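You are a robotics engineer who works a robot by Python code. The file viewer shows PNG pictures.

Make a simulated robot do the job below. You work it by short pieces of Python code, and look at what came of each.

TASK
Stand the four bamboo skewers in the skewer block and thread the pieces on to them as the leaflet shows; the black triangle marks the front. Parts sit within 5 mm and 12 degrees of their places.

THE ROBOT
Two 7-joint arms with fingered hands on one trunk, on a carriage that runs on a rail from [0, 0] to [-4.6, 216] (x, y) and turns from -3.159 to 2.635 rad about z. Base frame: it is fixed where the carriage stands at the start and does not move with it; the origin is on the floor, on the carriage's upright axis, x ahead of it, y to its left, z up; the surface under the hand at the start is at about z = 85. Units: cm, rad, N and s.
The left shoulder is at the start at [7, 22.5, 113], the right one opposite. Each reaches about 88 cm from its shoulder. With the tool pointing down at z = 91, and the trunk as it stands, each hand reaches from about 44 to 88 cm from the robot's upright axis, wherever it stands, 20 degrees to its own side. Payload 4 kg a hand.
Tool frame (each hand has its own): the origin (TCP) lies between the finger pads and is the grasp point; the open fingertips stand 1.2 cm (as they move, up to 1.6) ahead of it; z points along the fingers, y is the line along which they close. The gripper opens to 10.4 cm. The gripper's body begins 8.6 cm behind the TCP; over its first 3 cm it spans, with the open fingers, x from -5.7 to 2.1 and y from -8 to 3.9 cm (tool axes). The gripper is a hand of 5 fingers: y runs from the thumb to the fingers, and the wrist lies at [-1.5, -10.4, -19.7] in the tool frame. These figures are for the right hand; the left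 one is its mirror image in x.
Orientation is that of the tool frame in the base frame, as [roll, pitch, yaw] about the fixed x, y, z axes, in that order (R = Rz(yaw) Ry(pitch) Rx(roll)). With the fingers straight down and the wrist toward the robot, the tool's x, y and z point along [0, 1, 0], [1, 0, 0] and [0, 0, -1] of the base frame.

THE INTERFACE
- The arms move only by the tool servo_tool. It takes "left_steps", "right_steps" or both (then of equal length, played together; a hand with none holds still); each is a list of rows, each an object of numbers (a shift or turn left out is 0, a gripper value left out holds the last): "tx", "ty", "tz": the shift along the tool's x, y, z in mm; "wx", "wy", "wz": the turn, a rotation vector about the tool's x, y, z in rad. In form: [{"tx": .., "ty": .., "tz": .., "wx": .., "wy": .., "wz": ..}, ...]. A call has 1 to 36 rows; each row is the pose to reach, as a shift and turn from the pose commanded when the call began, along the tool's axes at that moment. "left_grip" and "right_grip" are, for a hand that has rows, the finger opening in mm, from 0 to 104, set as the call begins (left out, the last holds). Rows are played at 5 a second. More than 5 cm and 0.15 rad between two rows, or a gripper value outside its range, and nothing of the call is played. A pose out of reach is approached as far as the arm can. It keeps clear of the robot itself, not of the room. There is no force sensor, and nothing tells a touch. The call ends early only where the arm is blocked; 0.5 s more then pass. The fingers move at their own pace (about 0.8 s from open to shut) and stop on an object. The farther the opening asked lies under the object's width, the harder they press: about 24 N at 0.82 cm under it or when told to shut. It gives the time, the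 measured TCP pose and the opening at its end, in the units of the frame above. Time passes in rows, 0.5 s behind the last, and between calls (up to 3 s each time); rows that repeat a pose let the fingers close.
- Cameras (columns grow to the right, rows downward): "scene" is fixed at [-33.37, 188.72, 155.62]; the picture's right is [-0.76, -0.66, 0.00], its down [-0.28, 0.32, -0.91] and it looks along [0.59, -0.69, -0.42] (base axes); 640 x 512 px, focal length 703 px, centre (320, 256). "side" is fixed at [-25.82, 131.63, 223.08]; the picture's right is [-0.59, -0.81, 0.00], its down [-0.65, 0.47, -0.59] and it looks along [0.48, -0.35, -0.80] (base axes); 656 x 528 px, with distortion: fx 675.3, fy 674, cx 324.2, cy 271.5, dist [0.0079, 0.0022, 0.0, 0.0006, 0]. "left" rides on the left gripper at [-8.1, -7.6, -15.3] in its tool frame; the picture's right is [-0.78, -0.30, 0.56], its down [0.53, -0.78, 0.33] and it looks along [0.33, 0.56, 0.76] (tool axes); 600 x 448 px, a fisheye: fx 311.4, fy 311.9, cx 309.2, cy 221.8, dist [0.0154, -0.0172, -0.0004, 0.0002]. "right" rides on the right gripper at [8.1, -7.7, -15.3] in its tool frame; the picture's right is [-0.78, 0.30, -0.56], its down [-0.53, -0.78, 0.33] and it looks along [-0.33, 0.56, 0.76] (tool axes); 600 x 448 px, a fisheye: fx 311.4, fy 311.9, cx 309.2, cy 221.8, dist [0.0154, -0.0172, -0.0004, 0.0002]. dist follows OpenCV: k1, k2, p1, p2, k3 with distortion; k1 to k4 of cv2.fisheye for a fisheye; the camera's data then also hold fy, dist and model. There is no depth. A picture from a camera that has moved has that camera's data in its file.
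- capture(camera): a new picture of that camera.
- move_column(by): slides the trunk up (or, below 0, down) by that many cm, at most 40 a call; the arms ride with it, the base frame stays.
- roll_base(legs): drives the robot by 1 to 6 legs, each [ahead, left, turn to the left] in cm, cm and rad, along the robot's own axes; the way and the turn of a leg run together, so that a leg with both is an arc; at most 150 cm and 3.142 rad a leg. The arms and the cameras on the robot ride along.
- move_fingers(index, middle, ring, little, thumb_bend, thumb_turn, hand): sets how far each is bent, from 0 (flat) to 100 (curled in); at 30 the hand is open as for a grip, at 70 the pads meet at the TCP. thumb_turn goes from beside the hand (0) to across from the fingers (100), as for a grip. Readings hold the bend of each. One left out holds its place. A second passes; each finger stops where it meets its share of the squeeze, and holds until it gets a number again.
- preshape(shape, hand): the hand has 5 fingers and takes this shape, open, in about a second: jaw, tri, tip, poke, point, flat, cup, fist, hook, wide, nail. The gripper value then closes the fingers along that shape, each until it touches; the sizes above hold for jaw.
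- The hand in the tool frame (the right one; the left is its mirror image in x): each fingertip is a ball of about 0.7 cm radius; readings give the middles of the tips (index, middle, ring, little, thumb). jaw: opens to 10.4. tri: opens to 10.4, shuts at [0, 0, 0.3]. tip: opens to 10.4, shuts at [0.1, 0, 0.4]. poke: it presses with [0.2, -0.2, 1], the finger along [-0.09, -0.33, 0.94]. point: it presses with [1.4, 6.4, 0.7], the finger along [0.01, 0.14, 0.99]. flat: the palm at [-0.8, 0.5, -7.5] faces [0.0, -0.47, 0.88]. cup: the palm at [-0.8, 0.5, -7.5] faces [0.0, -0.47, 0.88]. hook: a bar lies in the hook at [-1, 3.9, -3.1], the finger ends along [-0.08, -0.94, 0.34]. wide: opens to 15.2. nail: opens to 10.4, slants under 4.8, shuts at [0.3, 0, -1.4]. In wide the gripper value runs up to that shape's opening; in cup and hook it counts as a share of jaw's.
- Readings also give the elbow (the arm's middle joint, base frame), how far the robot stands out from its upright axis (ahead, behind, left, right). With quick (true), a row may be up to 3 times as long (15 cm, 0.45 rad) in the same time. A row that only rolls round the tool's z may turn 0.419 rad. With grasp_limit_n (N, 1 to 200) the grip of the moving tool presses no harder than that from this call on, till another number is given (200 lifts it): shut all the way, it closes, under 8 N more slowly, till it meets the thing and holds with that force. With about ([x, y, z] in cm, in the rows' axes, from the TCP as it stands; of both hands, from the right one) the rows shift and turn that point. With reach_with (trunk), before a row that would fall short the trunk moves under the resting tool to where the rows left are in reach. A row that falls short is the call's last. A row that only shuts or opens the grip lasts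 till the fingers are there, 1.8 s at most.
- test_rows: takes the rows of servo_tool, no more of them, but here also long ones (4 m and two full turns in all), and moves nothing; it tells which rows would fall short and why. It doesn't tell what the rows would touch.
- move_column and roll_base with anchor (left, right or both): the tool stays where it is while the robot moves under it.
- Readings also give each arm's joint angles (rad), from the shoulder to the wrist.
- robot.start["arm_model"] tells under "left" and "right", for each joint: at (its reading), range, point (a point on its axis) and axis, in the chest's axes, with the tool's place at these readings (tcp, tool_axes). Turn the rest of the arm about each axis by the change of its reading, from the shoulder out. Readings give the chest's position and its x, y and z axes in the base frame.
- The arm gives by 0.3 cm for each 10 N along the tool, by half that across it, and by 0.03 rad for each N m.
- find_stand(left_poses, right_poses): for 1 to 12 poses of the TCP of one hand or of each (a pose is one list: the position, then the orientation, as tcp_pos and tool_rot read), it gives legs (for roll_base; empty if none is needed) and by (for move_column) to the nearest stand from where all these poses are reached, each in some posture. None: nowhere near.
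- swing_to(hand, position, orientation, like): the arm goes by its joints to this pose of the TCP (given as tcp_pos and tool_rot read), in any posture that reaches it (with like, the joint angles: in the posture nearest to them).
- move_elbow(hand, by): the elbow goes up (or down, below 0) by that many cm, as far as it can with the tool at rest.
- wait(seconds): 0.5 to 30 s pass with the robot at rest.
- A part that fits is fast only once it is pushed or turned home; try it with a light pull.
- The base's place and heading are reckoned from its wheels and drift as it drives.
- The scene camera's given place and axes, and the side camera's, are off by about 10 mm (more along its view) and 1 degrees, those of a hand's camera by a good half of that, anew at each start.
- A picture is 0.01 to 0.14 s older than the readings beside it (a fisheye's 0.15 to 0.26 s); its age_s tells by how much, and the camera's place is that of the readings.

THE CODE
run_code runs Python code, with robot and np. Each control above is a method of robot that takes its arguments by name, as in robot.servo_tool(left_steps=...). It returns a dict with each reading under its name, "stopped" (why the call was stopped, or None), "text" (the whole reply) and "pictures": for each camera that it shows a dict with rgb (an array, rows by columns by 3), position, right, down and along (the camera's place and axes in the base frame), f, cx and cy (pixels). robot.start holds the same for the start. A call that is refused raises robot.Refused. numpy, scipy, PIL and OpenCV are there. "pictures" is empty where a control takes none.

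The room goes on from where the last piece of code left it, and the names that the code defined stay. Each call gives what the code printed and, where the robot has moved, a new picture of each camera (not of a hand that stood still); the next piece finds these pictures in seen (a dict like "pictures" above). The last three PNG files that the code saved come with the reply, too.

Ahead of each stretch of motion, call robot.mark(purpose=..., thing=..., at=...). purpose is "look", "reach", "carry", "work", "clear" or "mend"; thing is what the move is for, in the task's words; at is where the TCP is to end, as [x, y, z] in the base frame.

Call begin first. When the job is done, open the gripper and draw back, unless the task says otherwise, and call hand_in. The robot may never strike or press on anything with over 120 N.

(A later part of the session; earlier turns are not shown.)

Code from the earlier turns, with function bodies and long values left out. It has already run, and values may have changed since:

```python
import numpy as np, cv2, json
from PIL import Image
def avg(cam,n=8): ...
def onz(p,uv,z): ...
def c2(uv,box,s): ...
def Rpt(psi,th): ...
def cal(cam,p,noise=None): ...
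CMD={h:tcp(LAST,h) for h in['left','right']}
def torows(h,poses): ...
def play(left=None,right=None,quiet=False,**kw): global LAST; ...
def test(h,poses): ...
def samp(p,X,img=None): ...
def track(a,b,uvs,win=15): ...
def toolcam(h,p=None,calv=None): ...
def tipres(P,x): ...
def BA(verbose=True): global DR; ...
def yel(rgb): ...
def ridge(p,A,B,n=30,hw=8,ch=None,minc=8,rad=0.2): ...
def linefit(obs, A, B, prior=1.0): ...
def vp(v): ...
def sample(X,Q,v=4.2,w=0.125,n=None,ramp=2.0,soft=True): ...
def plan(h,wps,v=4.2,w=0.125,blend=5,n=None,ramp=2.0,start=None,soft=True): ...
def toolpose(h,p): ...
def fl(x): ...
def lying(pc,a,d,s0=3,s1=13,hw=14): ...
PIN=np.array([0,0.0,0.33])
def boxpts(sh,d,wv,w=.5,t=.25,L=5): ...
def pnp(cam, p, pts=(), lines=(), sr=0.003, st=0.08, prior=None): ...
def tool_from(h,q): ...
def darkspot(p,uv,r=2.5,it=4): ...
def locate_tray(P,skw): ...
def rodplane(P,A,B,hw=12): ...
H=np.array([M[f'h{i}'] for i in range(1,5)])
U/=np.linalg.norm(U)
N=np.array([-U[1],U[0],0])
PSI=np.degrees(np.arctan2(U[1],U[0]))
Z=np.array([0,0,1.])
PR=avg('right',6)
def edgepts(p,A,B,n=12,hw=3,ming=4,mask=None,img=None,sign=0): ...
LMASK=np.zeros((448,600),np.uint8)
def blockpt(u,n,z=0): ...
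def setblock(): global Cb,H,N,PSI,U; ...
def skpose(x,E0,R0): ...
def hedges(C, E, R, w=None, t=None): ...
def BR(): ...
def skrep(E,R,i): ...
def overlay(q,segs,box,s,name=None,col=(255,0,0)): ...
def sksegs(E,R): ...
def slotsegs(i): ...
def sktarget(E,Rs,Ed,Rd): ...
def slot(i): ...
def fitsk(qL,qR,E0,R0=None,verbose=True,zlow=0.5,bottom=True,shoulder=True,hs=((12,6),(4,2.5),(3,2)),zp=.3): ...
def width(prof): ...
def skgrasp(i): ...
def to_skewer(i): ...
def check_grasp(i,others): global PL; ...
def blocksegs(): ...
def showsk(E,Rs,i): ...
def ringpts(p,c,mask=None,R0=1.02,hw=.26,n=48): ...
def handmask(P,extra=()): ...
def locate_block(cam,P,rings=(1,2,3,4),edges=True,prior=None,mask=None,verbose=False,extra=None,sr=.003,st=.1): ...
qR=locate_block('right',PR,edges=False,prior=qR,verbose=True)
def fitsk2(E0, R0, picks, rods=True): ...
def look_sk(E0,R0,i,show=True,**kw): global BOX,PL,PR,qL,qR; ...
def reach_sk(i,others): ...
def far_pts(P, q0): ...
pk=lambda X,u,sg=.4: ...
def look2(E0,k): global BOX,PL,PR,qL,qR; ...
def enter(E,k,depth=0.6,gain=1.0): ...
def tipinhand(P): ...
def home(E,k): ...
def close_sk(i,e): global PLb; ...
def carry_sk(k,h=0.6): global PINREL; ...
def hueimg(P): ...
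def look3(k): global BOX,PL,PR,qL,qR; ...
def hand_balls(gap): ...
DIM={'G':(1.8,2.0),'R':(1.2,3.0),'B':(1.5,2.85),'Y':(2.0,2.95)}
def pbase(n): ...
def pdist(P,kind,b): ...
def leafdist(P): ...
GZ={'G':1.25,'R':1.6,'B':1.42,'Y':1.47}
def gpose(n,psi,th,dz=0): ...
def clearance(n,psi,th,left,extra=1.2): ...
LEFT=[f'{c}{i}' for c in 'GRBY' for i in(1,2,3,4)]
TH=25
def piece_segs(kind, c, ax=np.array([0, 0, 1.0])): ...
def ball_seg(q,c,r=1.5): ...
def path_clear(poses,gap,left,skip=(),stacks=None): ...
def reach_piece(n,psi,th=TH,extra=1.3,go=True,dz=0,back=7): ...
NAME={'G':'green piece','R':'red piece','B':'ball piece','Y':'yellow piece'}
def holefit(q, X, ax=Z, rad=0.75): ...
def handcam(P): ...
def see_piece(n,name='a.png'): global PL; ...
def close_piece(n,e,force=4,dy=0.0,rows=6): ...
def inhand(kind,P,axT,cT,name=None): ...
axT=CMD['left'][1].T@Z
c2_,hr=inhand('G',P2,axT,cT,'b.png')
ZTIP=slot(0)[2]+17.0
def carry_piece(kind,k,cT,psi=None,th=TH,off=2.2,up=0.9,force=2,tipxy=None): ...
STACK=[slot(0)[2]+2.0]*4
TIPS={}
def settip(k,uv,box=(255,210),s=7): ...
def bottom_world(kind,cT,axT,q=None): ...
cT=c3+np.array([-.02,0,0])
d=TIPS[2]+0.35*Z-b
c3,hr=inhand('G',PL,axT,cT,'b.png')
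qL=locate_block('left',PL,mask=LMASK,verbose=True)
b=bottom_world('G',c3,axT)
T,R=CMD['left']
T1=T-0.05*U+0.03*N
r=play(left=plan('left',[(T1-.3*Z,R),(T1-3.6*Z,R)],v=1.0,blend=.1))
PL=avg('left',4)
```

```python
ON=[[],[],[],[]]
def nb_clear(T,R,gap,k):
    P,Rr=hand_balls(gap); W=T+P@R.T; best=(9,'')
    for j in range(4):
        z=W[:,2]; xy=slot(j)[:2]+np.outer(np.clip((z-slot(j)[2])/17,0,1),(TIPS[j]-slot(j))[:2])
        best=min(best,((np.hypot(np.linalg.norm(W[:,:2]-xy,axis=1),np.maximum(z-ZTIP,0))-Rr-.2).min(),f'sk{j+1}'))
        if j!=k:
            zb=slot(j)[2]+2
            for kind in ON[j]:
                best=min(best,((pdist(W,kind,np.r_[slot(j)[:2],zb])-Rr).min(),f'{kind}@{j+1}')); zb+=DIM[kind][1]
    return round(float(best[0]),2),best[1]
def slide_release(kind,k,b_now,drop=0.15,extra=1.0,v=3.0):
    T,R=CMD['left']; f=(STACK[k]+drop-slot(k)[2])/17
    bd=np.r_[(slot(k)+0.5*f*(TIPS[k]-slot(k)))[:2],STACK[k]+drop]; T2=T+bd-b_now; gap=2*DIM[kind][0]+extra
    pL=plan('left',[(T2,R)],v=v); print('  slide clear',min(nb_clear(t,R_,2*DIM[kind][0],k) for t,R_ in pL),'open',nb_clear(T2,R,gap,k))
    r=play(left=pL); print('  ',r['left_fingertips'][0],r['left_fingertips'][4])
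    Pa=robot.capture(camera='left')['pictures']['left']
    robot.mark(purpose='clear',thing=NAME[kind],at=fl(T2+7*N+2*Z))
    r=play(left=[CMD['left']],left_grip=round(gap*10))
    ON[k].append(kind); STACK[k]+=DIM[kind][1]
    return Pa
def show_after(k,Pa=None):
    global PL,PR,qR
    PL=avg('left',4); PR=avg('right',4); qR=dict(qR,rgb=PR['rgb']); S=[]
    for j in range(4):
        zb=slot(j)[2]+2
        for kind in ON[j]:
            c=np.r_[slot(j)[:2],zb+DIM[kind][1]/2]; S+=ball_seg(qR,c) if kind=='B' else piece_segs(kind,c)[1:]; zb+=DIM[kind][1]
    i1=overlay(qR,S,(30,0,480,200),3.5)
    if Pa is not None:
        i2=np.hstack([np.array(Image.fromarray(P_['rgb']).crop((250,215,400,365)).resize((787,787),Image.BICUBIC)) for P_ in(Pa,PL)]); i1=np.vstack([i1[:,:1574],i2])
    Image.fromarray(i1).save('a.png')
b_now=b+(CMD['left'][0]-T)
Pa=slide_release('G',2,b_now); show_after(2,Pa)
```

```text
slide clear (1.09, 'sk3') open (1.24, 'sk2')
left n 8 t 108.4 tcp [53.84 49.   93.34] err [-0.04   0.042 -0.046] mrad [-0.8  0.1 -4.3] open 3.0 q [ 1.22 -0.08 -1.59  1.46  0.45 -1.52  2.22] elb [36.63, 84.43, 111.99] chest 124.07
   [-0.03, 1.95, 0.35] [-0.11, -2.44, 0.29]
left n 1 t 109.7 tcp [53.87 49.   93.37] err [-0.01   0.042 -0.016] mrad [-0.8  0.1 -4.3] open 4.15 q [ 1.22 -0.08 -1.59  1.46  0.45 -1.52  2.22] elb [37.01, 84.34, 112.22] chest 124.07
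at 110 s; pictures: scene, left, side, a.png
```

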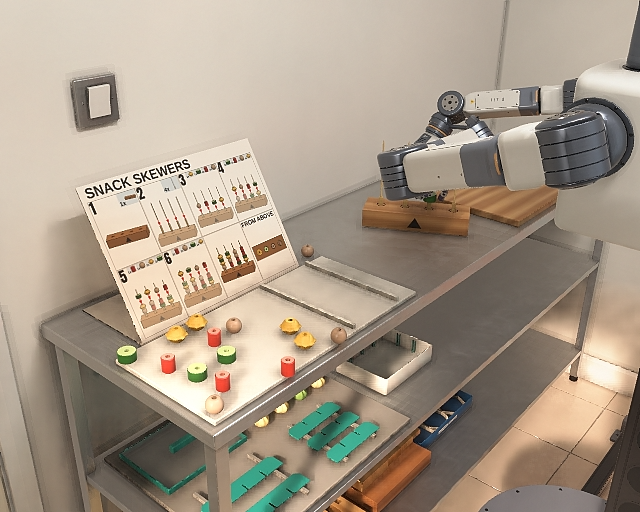

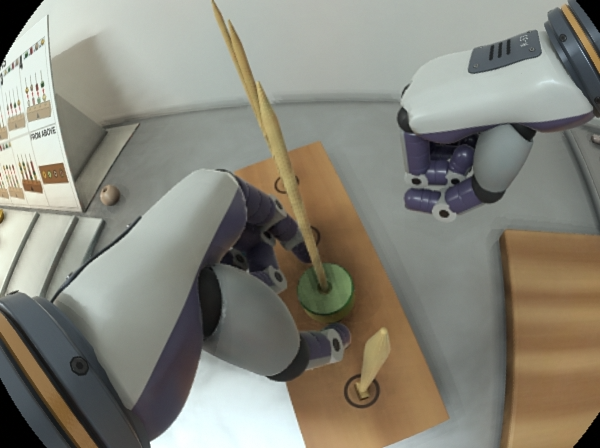

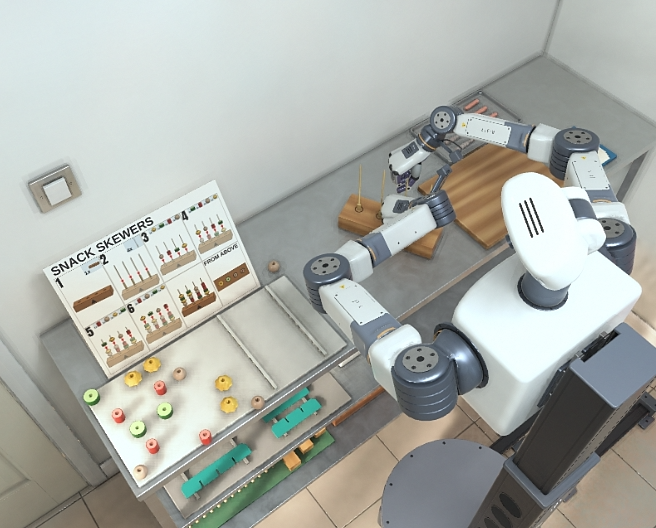

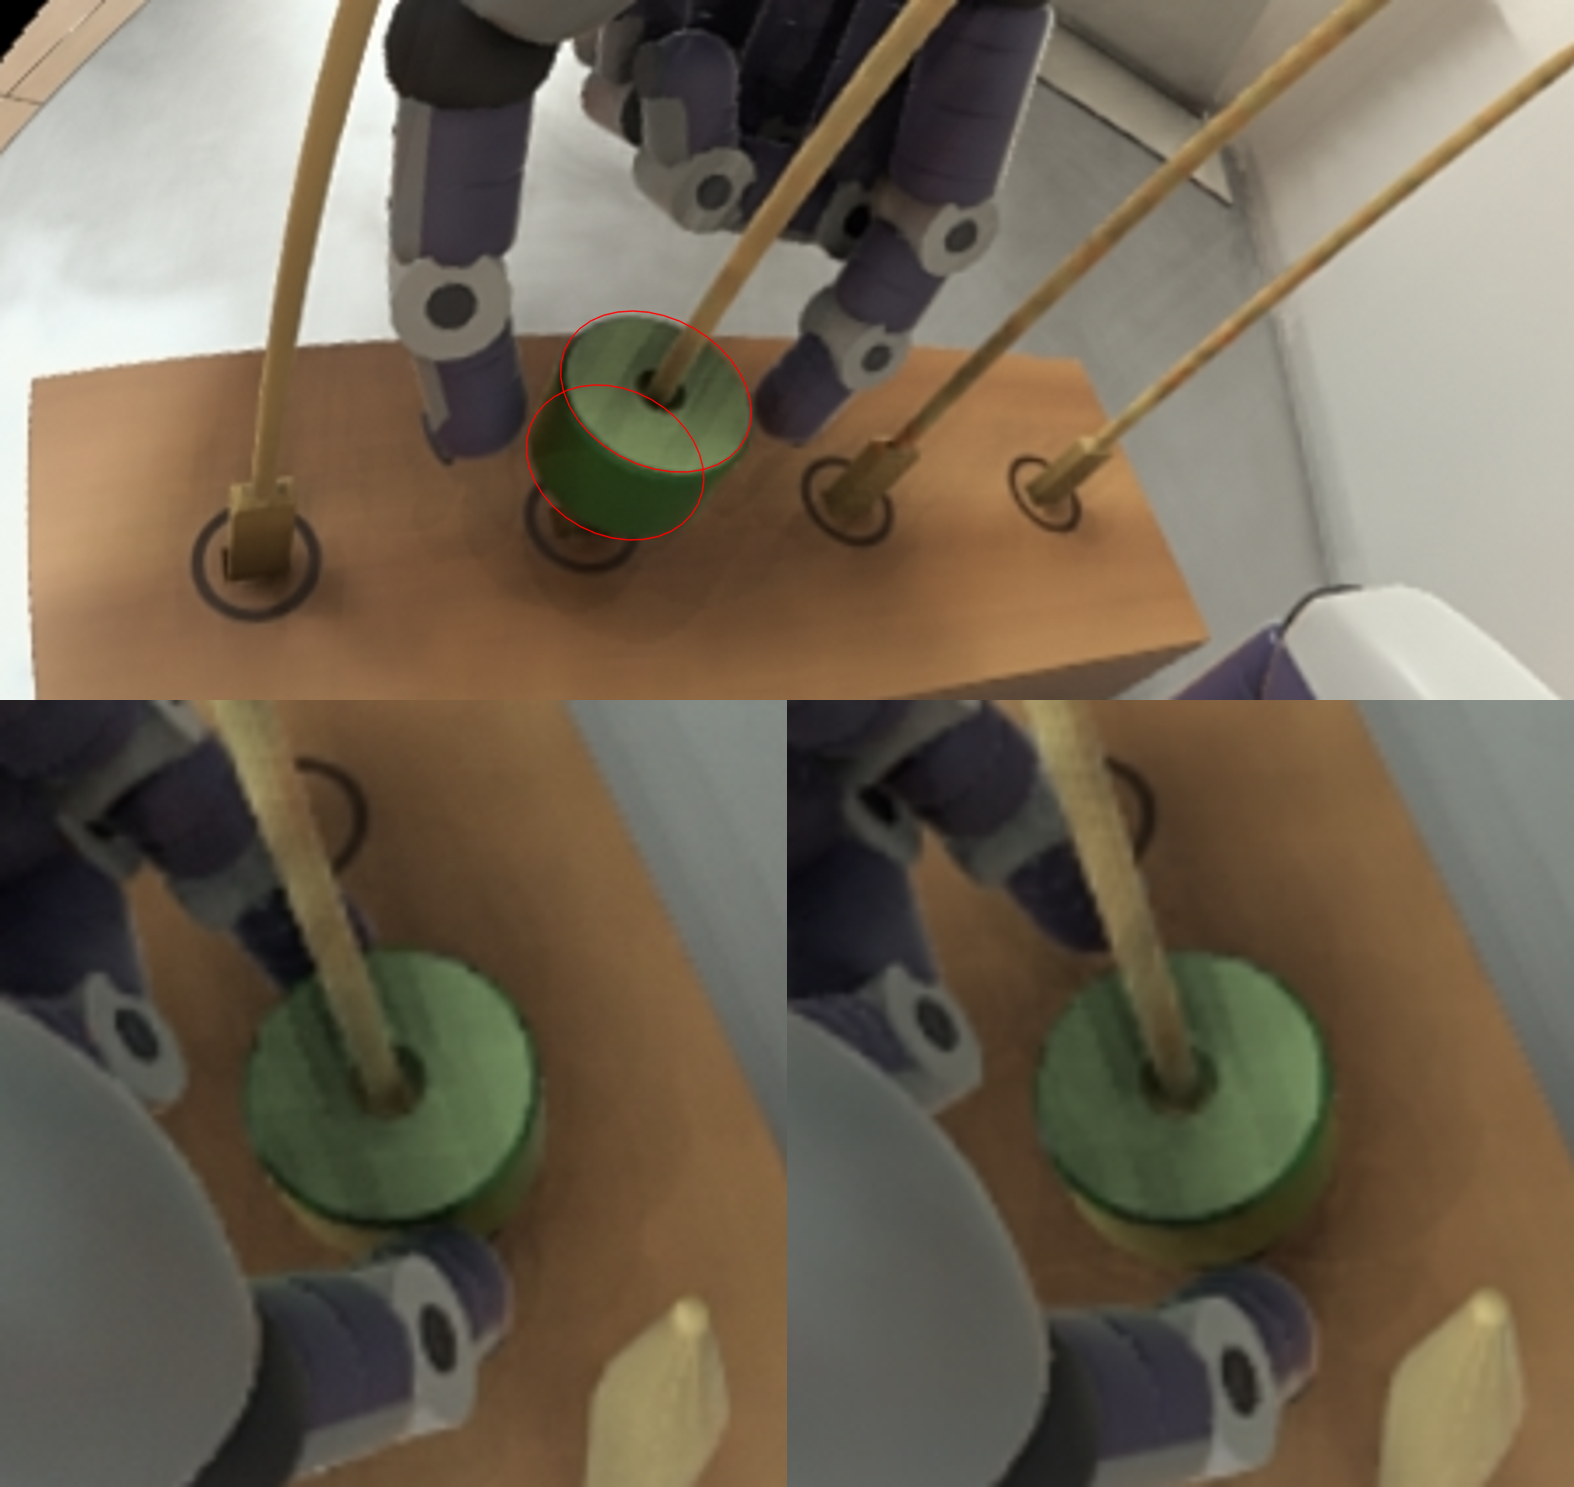

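```python
reach_piece('R1',45,dz=-0.05)
e,q,c=see_piece('R1')
```

```text
23 every row is in reach clear (1.66, 'G3') own (0.53, 'R1')
left n 23 t 114.6 tcp [ 50.74 121.53  87.48] err [ 0.183  0.202 -0.059] mrad [-2.3 -1.5 -3.4] open 3.68 q [ 0.99  1.49 -1.54  1.6   0.77 -0.4   1.64] elb [9.3, 122.53, 121.2] chest 123.9
[[-0.09, 2.59, 0.36], [0.95, -0.36, -4.67], [2.6, -0.7, -5.55], [3.58, -0.76, -6.23], [-0.01, -2.64, 0.35]]
  hole r 0.42 moved from map [-0.079 -0.054  0.   ] centre - pin (y,x0,z) [-0.243 -0.014 -0.005]
at 115 s; pictures: scene, left, side, a.png
```

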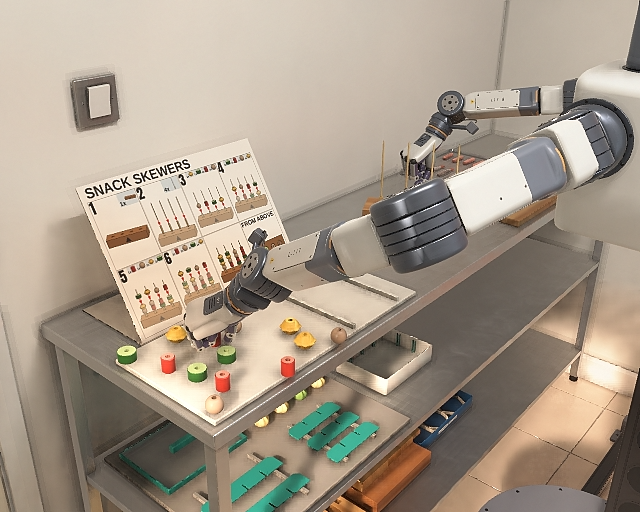

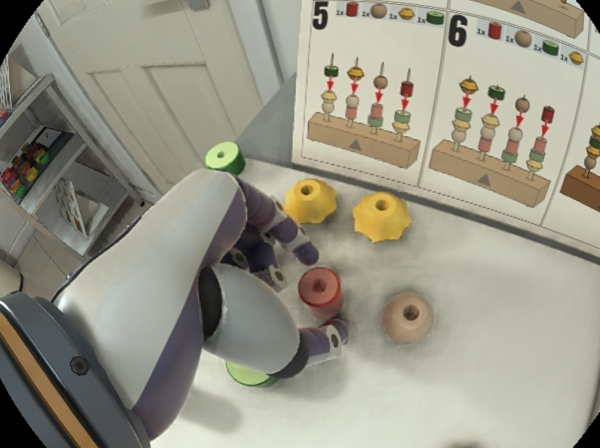

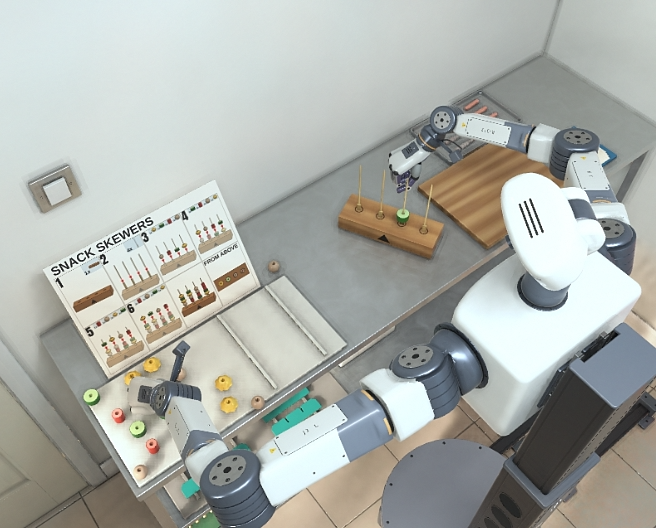

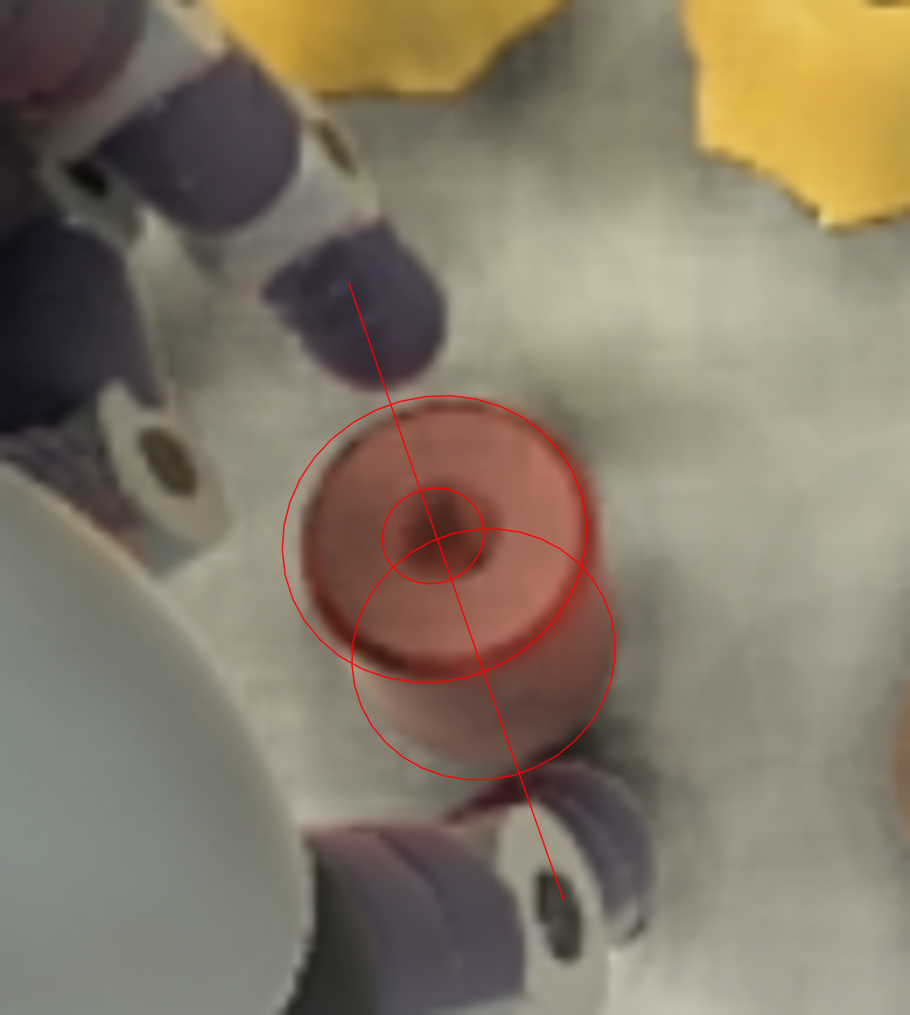

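```python
import inspect
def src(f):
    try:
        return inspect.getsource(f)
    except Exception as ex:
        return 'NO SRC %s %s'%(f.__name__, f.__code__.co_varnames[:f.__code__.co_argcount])
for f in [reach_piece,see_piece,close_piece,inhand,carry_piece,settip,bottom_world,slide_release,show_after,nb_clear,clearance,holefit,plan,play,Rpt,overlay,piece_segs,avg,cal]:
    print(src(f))
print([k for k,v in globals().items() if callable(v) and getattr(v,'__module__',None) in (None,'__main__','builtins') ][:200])
```

```text
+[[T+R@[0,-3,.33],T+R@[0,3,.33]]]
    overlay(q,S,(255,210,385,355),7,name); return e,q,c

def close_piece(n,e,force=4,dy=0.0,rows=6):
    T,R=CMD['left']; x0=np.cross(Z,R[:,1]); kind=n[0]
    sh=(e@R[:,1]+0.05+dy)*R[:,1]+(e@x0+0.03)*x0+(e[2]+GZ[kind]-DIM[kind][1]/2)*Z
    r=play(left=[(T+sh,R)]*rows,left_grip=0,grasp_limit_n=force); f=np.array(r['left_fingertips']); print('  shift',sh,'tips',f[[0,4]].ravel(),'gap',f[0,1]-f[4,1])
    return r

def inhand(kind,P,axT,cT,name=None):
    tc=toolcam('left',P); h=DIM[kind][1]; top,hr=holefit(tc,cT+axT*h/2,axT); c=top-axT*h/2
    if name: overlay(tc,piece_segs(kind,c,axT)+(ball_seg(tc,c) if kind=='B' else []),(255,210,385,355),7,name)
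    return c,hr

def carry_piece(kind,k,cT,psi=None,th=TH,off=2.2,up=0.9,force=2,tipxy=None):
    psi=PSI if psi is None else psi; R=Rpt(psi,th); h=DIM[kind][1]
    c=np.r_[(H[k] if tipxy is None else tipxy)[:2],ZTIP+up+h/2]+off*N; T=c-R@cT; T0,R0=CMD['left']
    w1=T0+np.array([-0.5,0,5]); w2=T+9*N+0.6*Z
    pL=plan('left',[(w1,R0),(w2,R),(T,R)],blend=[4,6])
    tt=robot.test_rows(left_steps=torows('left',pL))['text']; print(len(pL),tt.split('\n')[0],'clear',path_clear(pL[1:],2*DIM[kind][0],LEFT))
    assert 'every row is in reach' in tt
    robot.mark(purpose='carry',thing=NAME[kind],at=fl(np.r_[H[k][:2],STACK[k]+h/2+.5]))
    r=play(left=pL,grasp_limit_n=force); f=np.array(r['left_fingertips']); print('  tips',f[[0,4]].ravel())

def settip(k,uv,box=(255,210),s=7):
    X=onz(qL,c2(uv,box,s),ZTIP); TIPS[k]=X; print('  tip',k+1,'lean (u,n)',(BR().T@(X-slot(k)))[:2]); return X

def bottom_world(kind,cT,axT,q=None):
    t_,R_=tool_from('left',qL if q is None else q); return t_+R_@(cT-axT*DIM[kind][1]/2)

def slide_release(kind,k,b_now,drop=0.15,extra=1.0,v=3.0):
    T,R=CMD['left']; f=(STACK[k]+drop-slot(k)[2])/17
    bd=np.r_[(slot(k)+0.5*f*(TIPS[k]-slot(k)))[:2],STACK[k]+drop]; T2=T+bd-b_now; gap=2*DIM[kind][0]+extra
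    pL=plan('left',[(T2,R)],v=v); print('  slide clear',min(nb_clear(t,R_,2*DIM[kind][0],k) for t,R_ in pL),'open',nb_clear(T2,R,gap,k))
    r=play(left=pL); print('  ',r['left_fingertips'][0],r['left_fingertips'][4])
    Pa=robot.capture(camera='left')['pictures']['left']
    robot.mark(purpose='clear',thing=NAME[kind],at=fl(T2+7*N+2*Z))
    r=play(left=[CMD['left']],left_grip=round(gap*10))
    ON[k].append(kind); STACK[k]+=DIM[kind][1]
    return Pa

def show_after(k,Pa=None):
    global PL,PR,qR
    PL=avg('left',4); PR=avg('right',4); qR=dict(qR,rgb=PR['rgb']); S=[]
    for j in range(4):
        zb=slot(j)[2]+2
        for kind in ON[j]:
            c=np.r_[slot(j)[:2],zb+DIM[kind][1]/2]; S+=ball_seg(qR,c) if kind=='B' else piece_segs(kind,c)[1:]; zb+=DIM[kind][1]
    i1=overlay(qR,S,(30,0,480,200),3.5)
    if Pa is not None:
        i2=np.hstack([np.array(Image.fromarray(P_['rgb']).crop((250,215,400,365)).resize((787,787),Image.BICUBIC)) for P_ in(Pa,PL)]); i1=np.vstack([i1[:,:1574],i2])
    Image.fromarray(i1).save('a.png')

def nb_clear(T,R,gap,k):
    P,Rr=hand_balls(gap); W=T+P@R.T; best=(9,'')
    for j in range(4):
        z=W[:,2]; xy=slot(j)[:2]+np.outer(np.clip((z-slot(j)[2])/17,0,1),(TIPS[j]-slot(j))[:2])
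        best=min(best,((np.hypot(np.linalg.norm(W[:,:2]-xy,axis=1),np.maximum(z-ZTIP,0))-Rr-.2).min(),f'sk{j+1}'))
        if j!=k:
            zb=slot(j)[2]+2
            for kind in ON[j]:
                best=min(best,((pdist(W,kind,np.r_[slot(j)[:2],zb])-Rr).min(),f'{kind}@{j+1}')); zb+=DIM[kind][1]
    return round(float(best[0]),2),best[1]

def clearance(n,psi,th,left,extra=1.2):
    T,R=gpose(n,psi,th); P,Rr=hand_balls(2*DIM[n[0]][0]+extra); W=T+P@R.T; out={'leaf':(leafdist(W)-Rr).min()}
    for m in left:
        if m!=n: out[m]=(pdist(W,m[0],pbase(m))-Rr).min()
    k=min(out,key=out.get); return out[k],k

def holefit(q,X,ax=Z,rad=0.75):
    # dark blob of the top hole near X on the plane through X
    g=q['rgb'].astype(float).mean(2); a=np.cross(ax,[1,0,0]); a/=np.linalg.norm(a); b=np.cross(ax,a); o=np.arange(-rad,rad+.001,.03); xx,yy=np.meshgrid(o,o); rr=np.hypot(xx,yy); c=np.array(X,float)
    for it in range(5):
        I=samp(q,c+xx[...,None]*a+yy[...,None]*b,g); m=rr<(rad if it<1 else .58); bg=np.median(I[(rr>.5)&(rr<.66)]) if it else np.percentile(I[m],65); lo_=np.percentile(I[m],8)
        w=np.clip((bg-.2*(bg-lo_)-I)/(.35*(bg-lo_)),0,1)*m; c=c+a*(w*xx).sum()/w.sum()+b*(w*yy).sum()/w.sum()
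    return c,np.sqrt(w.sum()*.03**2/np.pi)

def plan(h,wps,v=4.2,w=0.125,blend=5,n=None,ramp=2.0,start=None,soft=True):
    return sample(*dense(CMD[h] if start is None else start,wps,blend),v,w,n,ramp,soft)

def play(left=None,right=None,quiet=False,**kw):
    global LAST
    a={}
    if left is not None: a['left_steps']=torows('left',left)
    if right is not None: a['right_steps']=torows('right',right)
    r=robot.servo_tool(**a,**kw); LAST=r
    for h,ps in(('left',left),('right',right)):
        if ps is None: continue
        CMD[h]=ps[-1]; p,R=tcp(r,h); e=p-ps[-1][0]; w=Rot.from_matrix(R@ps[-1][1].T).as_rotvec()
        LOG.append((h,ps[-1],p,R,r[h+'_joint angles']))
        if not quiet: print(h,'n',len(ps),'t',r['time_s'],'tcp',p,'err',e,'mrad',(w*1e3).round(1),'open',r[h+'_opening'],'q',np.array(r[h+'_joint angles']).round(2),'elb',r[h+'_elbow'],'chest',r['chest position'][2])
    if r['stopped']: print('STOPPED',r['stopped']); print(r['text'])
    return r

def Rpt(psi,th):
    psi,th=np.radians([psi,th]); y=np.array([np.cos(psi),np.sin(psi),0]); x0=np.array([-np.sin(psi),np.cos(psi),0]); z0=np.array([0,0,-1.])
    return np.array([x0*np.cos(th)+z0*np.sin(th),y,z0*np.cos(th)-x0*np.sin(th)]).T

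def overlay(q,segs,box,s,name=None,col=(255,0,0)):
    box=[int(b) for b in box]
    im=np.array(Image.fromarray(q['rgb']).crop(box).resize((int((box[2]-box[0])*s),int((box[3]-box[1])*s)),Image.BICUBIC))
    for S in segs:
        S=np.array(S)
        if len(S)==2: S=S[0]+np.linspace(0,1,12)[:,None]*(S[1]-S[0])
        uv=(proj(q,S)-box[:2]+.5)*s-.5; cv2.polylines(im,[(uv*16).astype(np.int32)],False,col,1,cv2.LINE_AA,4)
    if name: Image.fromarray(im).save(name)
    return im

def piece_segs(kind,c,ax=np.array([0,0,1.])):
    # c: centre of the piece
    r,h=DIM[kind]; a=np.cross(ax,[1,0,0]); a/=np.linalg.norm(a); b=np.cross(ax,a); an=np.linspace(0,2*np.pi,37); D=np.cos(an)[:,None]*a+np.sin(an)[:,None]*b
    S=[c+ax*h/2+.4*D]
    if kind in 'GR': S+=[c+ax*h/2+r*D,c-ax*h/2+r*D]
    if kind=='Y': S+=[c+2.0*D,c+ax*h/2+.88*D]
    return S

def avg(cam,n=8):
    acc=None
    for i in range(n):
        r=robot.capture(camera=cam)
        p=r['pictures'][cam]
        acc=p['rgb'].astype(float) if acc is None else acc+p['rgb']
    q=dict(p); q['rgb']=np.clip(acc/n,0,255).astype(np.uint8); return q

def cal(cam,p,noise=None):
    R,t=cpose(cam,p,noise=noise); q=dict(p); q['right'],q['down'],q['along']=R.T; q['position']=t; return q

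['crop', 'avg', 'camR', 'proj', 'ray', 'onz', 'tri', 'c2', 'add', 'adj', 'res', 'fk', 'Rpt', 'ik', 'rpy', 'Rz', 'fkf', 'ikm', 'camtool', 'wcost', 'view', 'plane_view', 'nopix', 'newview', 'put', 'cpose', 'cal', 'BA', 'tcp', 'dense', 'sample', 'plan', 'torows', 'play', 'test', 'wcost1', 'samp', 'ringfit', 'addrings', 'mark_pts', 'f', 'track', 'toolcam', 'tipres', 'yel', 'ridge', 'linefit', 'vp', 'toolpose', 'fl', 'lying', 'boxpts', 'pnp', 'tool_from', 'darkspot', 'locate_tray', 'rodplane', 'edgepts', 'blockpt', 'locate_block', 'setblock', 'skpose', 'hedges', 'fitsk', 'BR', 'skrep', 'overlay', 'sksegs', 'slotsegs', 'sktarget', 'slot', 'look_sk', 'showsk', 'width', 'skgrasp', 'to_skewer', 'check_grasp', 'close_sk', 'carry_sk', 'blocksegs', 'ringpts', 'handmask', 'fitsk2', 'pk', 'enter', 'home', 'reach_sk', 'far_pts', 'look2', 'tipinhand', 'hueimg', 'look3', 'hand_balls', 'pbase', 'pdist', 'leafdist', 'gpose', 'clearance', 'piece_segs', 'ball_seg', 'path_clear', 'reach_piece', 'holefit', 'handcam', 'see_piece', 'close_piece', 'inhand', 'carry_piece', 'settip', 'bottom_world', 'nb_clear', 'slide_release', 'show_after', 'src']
at 115 s; pictures: none, as the robot has not moved
```

```python
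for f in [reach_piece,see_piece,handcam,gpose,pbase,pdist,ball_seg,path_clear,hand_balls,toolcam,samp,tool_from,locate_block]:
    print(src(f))
print(CMD, PIN, DIM, GZ, LEFT, ON, STACK, TIPS, H, U, N)
e,q,c=see_piece('R1')
Image.fromarray(q['rgb']).resize((1200,896),Image.BICUBIC).save('b.png')
```

```text
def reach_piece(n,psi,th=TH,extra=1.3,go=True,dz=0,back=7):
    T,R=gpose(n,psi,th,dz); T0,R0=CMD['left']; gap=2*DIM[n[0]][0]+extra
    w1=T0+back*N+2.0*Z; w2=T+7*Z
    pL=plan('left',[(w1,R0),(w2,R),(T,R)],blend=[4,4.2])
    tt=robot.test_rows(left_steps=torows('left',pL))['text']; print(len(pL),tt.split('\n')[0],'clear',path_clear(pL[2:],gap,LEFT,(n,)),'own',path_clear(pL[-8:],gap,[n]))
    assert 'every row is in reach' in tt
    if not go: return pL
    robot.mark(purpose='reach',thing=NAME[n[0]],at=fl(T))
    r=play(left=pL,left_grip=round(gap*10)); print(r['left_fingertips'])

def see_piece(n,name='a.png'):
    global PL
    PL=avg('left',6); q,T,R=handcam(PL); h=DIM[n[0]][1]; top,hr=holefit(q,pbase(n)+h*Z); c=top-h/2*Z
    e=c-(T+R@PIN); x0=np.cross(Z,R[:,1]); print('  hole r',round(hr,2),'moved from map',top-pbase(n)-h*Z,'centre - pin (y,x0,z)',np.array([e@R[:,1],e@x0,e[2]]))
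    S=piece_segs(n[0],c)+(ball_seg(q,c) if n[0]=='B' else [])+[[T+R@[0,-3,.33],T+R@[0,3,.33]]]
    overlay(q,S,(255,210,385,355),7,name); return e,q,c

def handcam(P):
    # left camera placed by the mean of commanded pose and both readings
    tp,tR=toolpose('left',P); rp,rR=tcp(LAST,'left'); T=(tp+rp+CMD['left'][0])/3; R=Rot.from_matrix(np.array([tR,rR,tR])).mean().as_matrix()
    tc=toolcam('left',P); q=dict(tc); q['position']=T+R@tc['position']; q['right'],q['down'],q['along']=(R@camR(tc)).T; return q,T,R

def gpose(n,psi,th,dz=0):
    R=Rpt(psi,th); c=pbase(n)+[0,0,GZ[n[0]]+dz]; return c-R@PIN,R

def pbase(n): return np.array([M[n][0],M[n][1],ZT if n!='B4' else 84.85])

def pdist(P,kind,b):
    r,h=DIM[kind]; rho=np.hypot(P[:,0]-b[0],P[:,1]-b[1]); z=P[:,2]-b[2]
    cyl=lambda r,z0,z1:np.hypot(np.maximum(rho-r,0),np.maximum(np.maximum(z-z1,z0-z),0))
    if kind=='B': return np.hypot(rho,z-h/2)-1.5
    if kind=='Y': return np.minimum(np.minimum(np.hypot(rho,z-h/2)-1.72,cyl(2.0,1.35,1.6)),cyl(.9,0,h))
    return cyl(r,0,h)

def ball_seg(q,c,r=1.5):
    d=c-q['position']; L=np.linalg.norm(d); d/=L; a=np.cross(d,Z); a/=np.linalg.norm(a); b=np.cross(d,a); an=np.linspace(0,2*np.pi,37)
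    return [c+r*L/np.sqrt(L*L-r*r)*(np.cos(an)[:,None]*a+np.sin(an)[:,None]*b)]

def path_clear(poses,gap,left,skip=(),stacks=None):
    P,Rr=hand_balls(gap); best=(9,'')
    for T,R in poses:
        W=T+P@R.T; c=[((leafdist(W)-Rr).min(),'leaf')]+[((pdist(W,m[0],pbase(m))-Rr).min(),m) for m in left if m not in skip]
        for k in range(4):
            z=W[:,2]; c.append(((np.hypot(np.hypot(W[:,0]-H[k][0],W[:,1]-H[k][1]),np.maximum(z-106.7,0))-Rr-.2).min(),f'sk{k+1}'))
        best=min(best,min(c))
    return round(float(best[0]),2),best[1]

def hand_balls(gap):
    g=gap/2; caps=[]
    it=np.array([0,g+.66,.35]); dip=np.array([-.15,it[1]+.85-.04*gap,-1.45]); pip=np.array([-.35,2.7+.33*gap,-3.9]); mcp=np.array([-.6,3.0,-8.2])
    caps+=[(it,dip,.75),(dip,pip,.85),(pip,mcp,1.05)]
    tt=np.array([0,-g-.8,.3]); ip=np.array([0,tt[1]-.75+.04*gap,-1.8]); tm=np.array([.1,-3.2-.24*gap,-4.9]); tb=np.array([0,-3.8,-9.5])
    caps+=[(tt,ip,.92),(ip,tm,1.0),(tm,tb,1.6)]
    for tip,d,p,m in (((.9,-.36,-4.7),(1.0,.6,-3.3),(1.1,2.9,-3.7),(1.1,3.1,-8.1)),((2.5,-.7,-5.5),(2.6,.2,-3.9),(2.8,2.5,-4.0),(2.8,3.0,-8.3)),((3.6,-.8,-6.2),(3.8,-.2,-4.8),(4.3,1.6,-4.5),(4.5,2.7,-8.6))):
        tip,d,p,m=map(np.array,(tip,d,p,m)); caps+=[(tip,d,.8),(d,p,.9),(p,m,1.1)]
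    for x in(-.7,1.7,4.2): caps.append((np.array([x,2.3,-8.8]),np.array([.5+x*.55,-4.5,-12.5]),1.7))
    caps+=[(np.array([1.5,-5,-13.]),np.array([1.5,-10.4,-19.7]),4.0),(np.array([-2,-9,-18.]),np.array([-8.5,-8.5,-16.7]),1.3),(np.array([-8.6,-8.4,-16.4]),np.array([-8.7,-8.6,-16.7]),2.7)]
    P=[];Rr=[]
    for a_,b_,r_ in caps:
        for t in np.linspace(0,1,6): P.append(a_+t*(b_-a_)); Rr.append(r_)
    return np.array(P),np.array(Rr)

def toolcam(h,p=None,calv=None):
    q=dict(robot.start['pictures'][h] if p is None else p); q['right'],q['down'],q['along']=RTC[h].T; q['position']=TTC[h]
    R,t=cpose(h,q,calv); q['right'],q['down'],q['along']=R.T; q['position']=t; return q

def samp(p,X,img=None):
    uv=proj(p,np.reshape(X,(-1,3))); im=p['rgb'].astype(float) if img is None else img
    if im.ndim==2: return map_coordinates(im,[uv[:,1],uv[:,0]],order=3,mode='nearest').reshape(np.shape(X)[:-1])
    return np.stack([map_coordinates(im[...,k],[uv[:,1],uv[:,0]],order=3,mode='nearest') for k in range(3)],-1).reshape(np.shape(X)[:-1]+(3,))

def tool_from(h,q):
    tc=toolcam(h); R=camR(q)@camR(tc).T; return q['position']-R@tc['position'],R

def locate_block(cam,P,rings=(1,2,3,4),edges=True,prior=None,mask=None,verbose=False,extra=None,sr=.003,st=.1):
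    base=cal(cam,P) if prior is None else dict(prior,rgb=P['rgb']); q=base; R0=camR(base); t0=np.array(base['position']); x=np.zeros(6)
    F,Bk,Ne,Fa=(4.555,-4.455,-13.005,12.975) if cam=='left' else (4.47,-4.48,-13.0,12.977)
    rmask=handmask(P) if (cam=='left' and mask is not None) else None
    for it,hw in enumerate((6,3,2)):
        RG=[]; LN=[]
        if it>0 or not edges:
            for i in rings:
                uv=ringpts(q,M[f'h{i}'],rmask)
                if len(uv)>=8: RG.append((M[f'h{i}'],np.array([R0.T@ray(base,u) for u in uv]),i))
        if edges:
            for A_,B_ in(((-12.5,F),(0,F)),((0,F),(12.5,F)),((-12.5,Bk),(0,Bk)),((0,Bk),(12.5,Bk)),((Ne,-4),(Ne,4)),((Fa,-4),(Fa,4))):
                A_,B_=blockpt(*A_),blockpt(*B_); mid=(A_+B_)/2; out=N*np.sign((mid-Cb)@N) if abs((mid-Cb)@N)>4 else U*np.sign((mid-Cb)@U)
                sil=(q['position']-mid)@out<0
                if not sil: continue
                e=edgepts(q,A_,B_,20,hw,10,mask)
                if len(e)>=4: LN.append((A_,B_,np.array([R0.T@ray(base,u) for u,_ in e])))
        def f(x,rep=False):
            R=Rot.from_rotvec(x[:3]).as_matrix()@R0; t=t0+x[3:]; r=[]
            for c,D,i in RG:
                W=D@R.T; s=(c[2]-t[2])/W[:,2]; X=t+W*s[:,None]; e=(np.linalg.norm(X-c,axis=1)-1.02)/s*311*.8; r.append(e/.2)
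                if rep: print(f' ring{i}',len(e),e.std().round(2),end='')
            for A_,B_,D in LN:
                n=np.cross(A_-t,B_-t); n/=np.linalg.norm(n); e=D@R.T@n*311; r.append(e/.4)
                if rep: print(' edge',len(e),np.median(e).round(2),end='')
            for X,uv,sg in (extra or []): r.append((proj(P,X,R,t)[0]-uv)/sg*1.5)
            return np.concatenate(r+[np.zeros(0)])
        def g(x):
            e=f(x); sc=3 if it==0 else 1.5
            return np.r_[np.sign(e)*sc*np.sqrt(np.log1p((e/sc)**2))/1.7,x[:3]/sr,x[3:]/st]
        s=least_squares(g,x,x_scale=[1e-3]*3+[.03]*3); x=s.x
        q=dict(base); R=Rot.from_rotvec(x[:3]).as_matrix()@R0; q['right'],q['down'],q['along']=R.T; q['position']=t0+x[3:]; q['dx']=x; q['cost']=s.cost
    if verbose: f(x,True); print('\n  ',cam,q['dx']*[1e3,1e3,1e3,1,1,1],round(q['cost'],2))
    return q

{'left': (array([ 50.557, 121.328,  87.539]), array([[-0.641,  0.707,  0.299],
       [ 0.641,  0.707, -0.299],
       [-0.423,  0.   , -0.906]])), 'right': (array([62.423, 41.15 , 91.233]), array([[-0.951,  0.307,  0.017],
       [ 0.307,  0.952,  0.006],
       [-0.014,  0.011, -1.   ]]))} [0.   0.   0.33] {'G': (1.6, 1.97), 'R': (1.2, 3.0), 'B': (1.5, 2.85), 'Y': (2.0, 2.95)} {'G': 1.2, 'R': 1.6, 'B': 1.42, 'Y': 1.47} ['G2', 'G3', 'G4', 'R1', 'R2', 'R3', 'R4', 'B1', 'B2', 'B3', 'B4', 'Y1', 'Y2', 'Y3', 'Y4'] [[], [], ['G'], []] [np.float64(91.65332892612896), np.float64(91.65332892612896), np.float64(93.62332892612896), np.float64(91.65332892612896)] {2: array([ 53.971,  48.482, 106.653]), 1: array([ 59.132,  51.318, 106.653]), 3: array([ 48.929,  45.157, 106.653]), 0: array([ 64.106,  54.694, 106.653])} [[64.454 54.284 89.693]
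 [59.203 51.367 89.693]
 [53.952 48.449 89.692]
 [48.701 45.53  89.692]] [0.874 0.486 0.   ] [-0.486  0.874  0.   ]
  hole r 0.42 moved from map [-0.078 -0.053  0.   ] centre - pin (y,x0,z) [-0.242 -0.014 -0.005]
at 115 s; pictures: a.png, b.png
```

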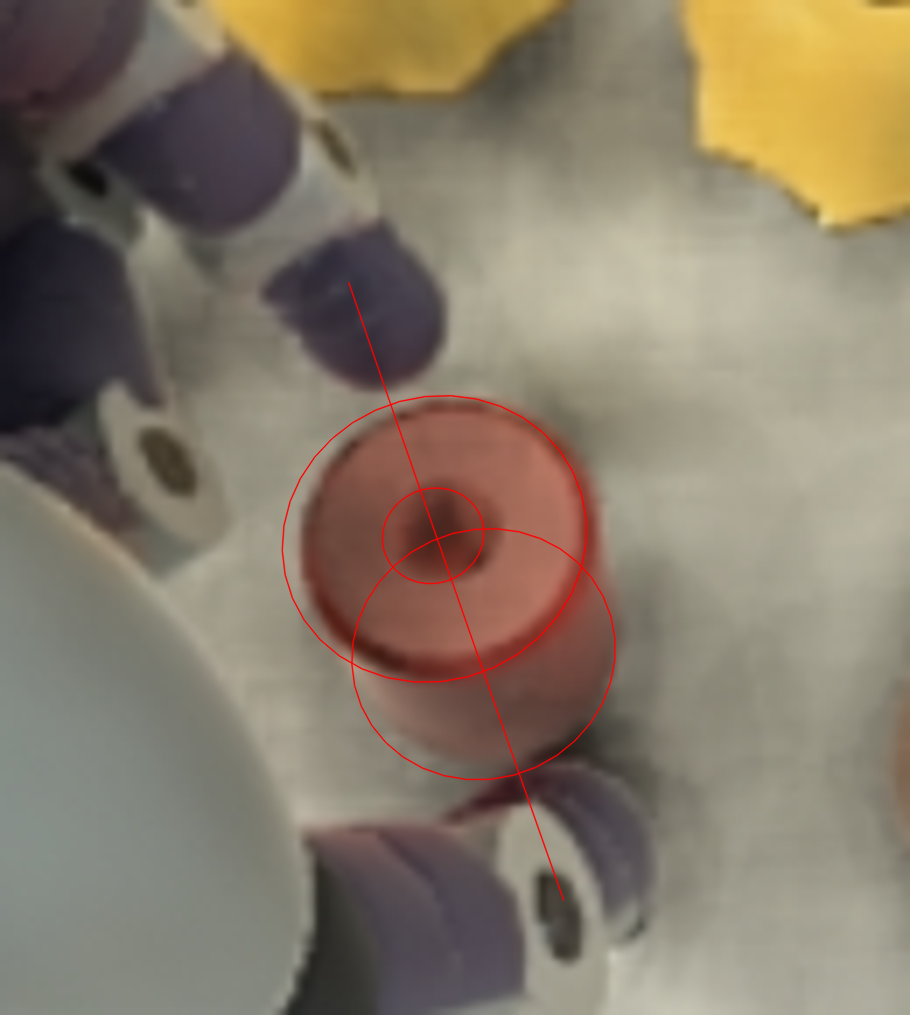

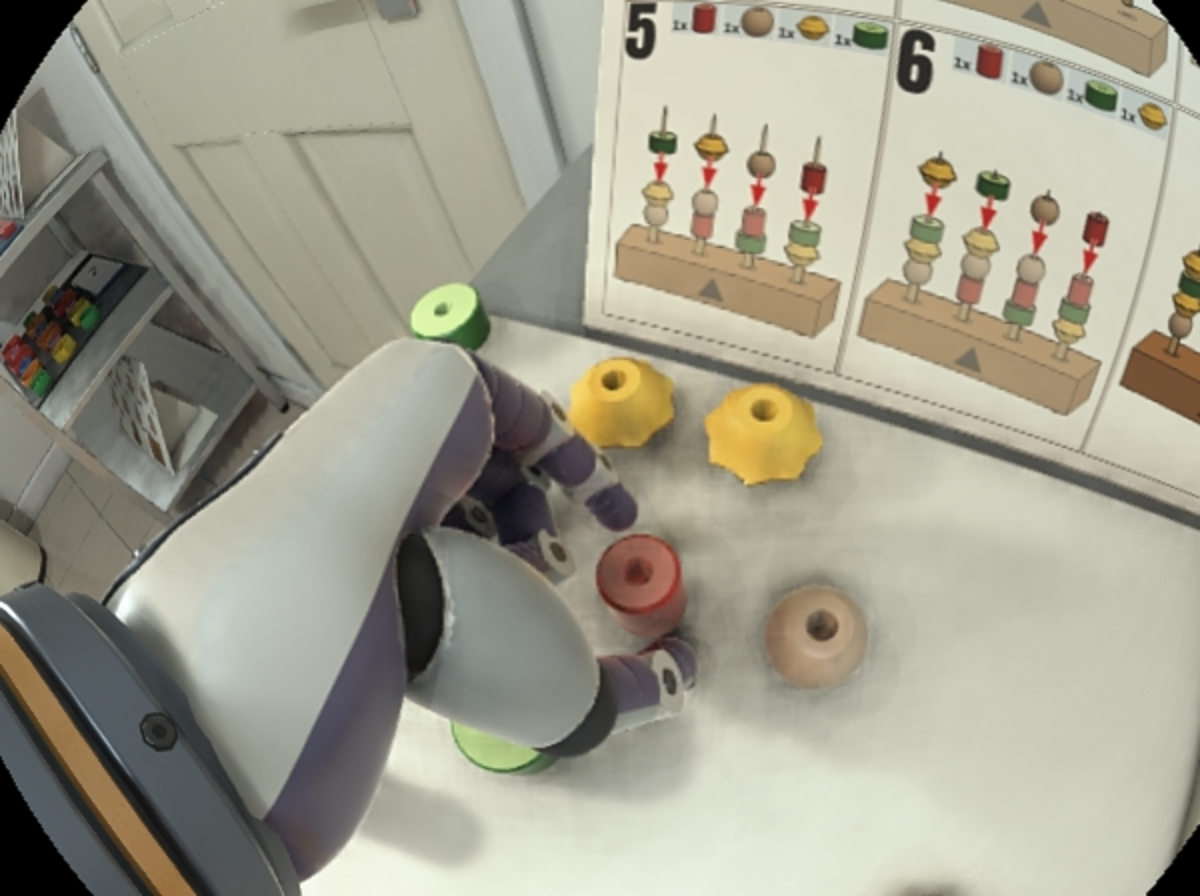

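```python
from scipy.ndimage import gaussian_filter, map_coordinates
def circfit(q,X,ax,r0,dr=0.08,span=0.3,sign=0,arc=None,step=.02):
    # circle on the plane through X with the greatest radial colour change; sign +1: brighter outward
    a=np.cross(ax,[1,0,0]); a/=np.linalg.norm(a); b=np.cross(ax,a); L=r0+dr+span+.15; o=np.arange(-L,L+.001,step); xx,yy=np.meshgrid(o,o,indexing='ij')
    I=np.log(np.clip(samp(q,X+xx[...,None]*a+yy[...,None]*b),5,255)); gx=np.gradient(I,step,axis=0); gy=np.gradient(I,step,axis=1)
    an=np.linspace(0,2*np.pi,72,endpoint=False); cs,sn=np.cos(an),np.sin(an)
    if arc is not None:
        m=arc(cs[:,None]*a+sn[:,None]*b); cs,sn=cs[m],sn[m]
    def score(p):
        i=(p[0]+p[2]*cs+L)/step; j=(p[1]+p[2]*sn+L)/step
        G=np.stack([map_coordinates(gx[...,k],[i,j],order=1,mode='nearest')*cs+map_coordinates(gy[...,k],[i,j],order=1,mode='nearest')*sn for k in range(3)],1)
        g=np.linalg.norm(G,axis=1)/1.73 if sign==0 else np.maximum(sign*G.mean(1),0)
        return np.log1p(g/.4).mean()
    c=np.arange(-span,span+.001,.05); best=max(((score((x,y,r)),x,y,r) for x in c for y in c for r in np.linspace(r0-dr,r0+dr,3)))
    from scipy.optimize import minimize
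    s=minimize(lambda p:-score(p)+max(0,abs(p[2]-r0)-dr)*5,best[1:],method='Nelder-Mead',options=dict(xatol=1e-3,fatol=1e-5,initial_simplex=np.array(best[1:])+np.vstack([np.zeros(3),np.eye(3)*.03])))
    return X+s.x[0]*a+s.x[1]*b,s.x[2],-s.fun
def topfit(kind,q,top0,ax=Z,verbose=True):
    t0,_=holefit(q,top0,ax); th_,hr,sc=circfit(q,t0,ax,.41,.06,.2,sign=1); out=[th_]; msg=f'hole r {hr:.2f} sc {sc:.2f} vs blob {(th_-t0).round(2)}'
    if kind in 'GR':
        t2,r2,s2=circfit(q,th_,ax,DIM[kind][0]-.03,.08,.2); out.append(t2); msg+=f' | rim r {r2:.2f} sc {s2:.2f} d {(t2-th_).round(2)}'
    if verbose: print('  ',msg)
    return np.mean(out,0)
q,T,R=handcam(PL)
top=topfit('R',q,pbase('R1')+3*Z); c=top-1.5*Z; e=c-(T+R@PIN); x0=np.cross(Z,R[:,1]); print(e@R[:,1],e@x0,e[2])
overlay(q,piece_segs('R',c)+[[T+R@[0,-3,.33],T+R@[0,3,.33]]],(255,210,385,355),7,'a.png')
S=[]
for n in ['B1','Y1','Y2','G2']:
    t=topfit(n[0],q,pbase(n)+DIM[n[0]][1]*Z); c_=t-DIM[n[0]][1]/2*Z; print(n,t-pbase(n)); S+=piece_segs(n[0],c_)+(ball_seg(q,c_) if n[0]=='B' else [])
    if n=='B1':
        d=q['position']-c_; d/=np.linalg.norm(d); cb,rb,sb=circfit(q,c_,d,1.5,.08,.2); print('ball',cb-c_,rb,sb)
_=overlay(q,S,(270,165,450,355),5.5,'b.png')
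```

```text
hole r 0.40 sc 2.18 vs blob [ 0.09 -0.11  0.  ] | rim r 1.16 sc 2.76 d [-0.05 -0.    0.  ]
-0.27283966364916046 -0.1383435893131655 -0.005256589140486767
   hole r 0.41 sc 2.79 vs blob [ 0.03 -0.01  0.  ]
B1 [-0.217 -0.053  2.85 ]
ball [ 0.071 -0.001  0.02 ] 1.4661884531103597 1.3293223890383803
   hole r 0.41 sc 2.37 vs blob [ 0.05 -0.04  0.  ]
Y1 [-0.101 -0.113  2.95 ]
   hole r 0.39 sc 2.66 vs blob [ 0.04 -0.02  0.  ]
Y2 [-0.19  -0.183  2.95 ]
   hole r 0.35 sc 2.09 vs blob [-0.    0.02  0.  ] | rim r 1.56 sc 2.11 d [ 0.07 -0.09  0.  ]
G2 [-0.138 -0.133  1.97 ]
at 115 s; pictures: a.png, b.png
```

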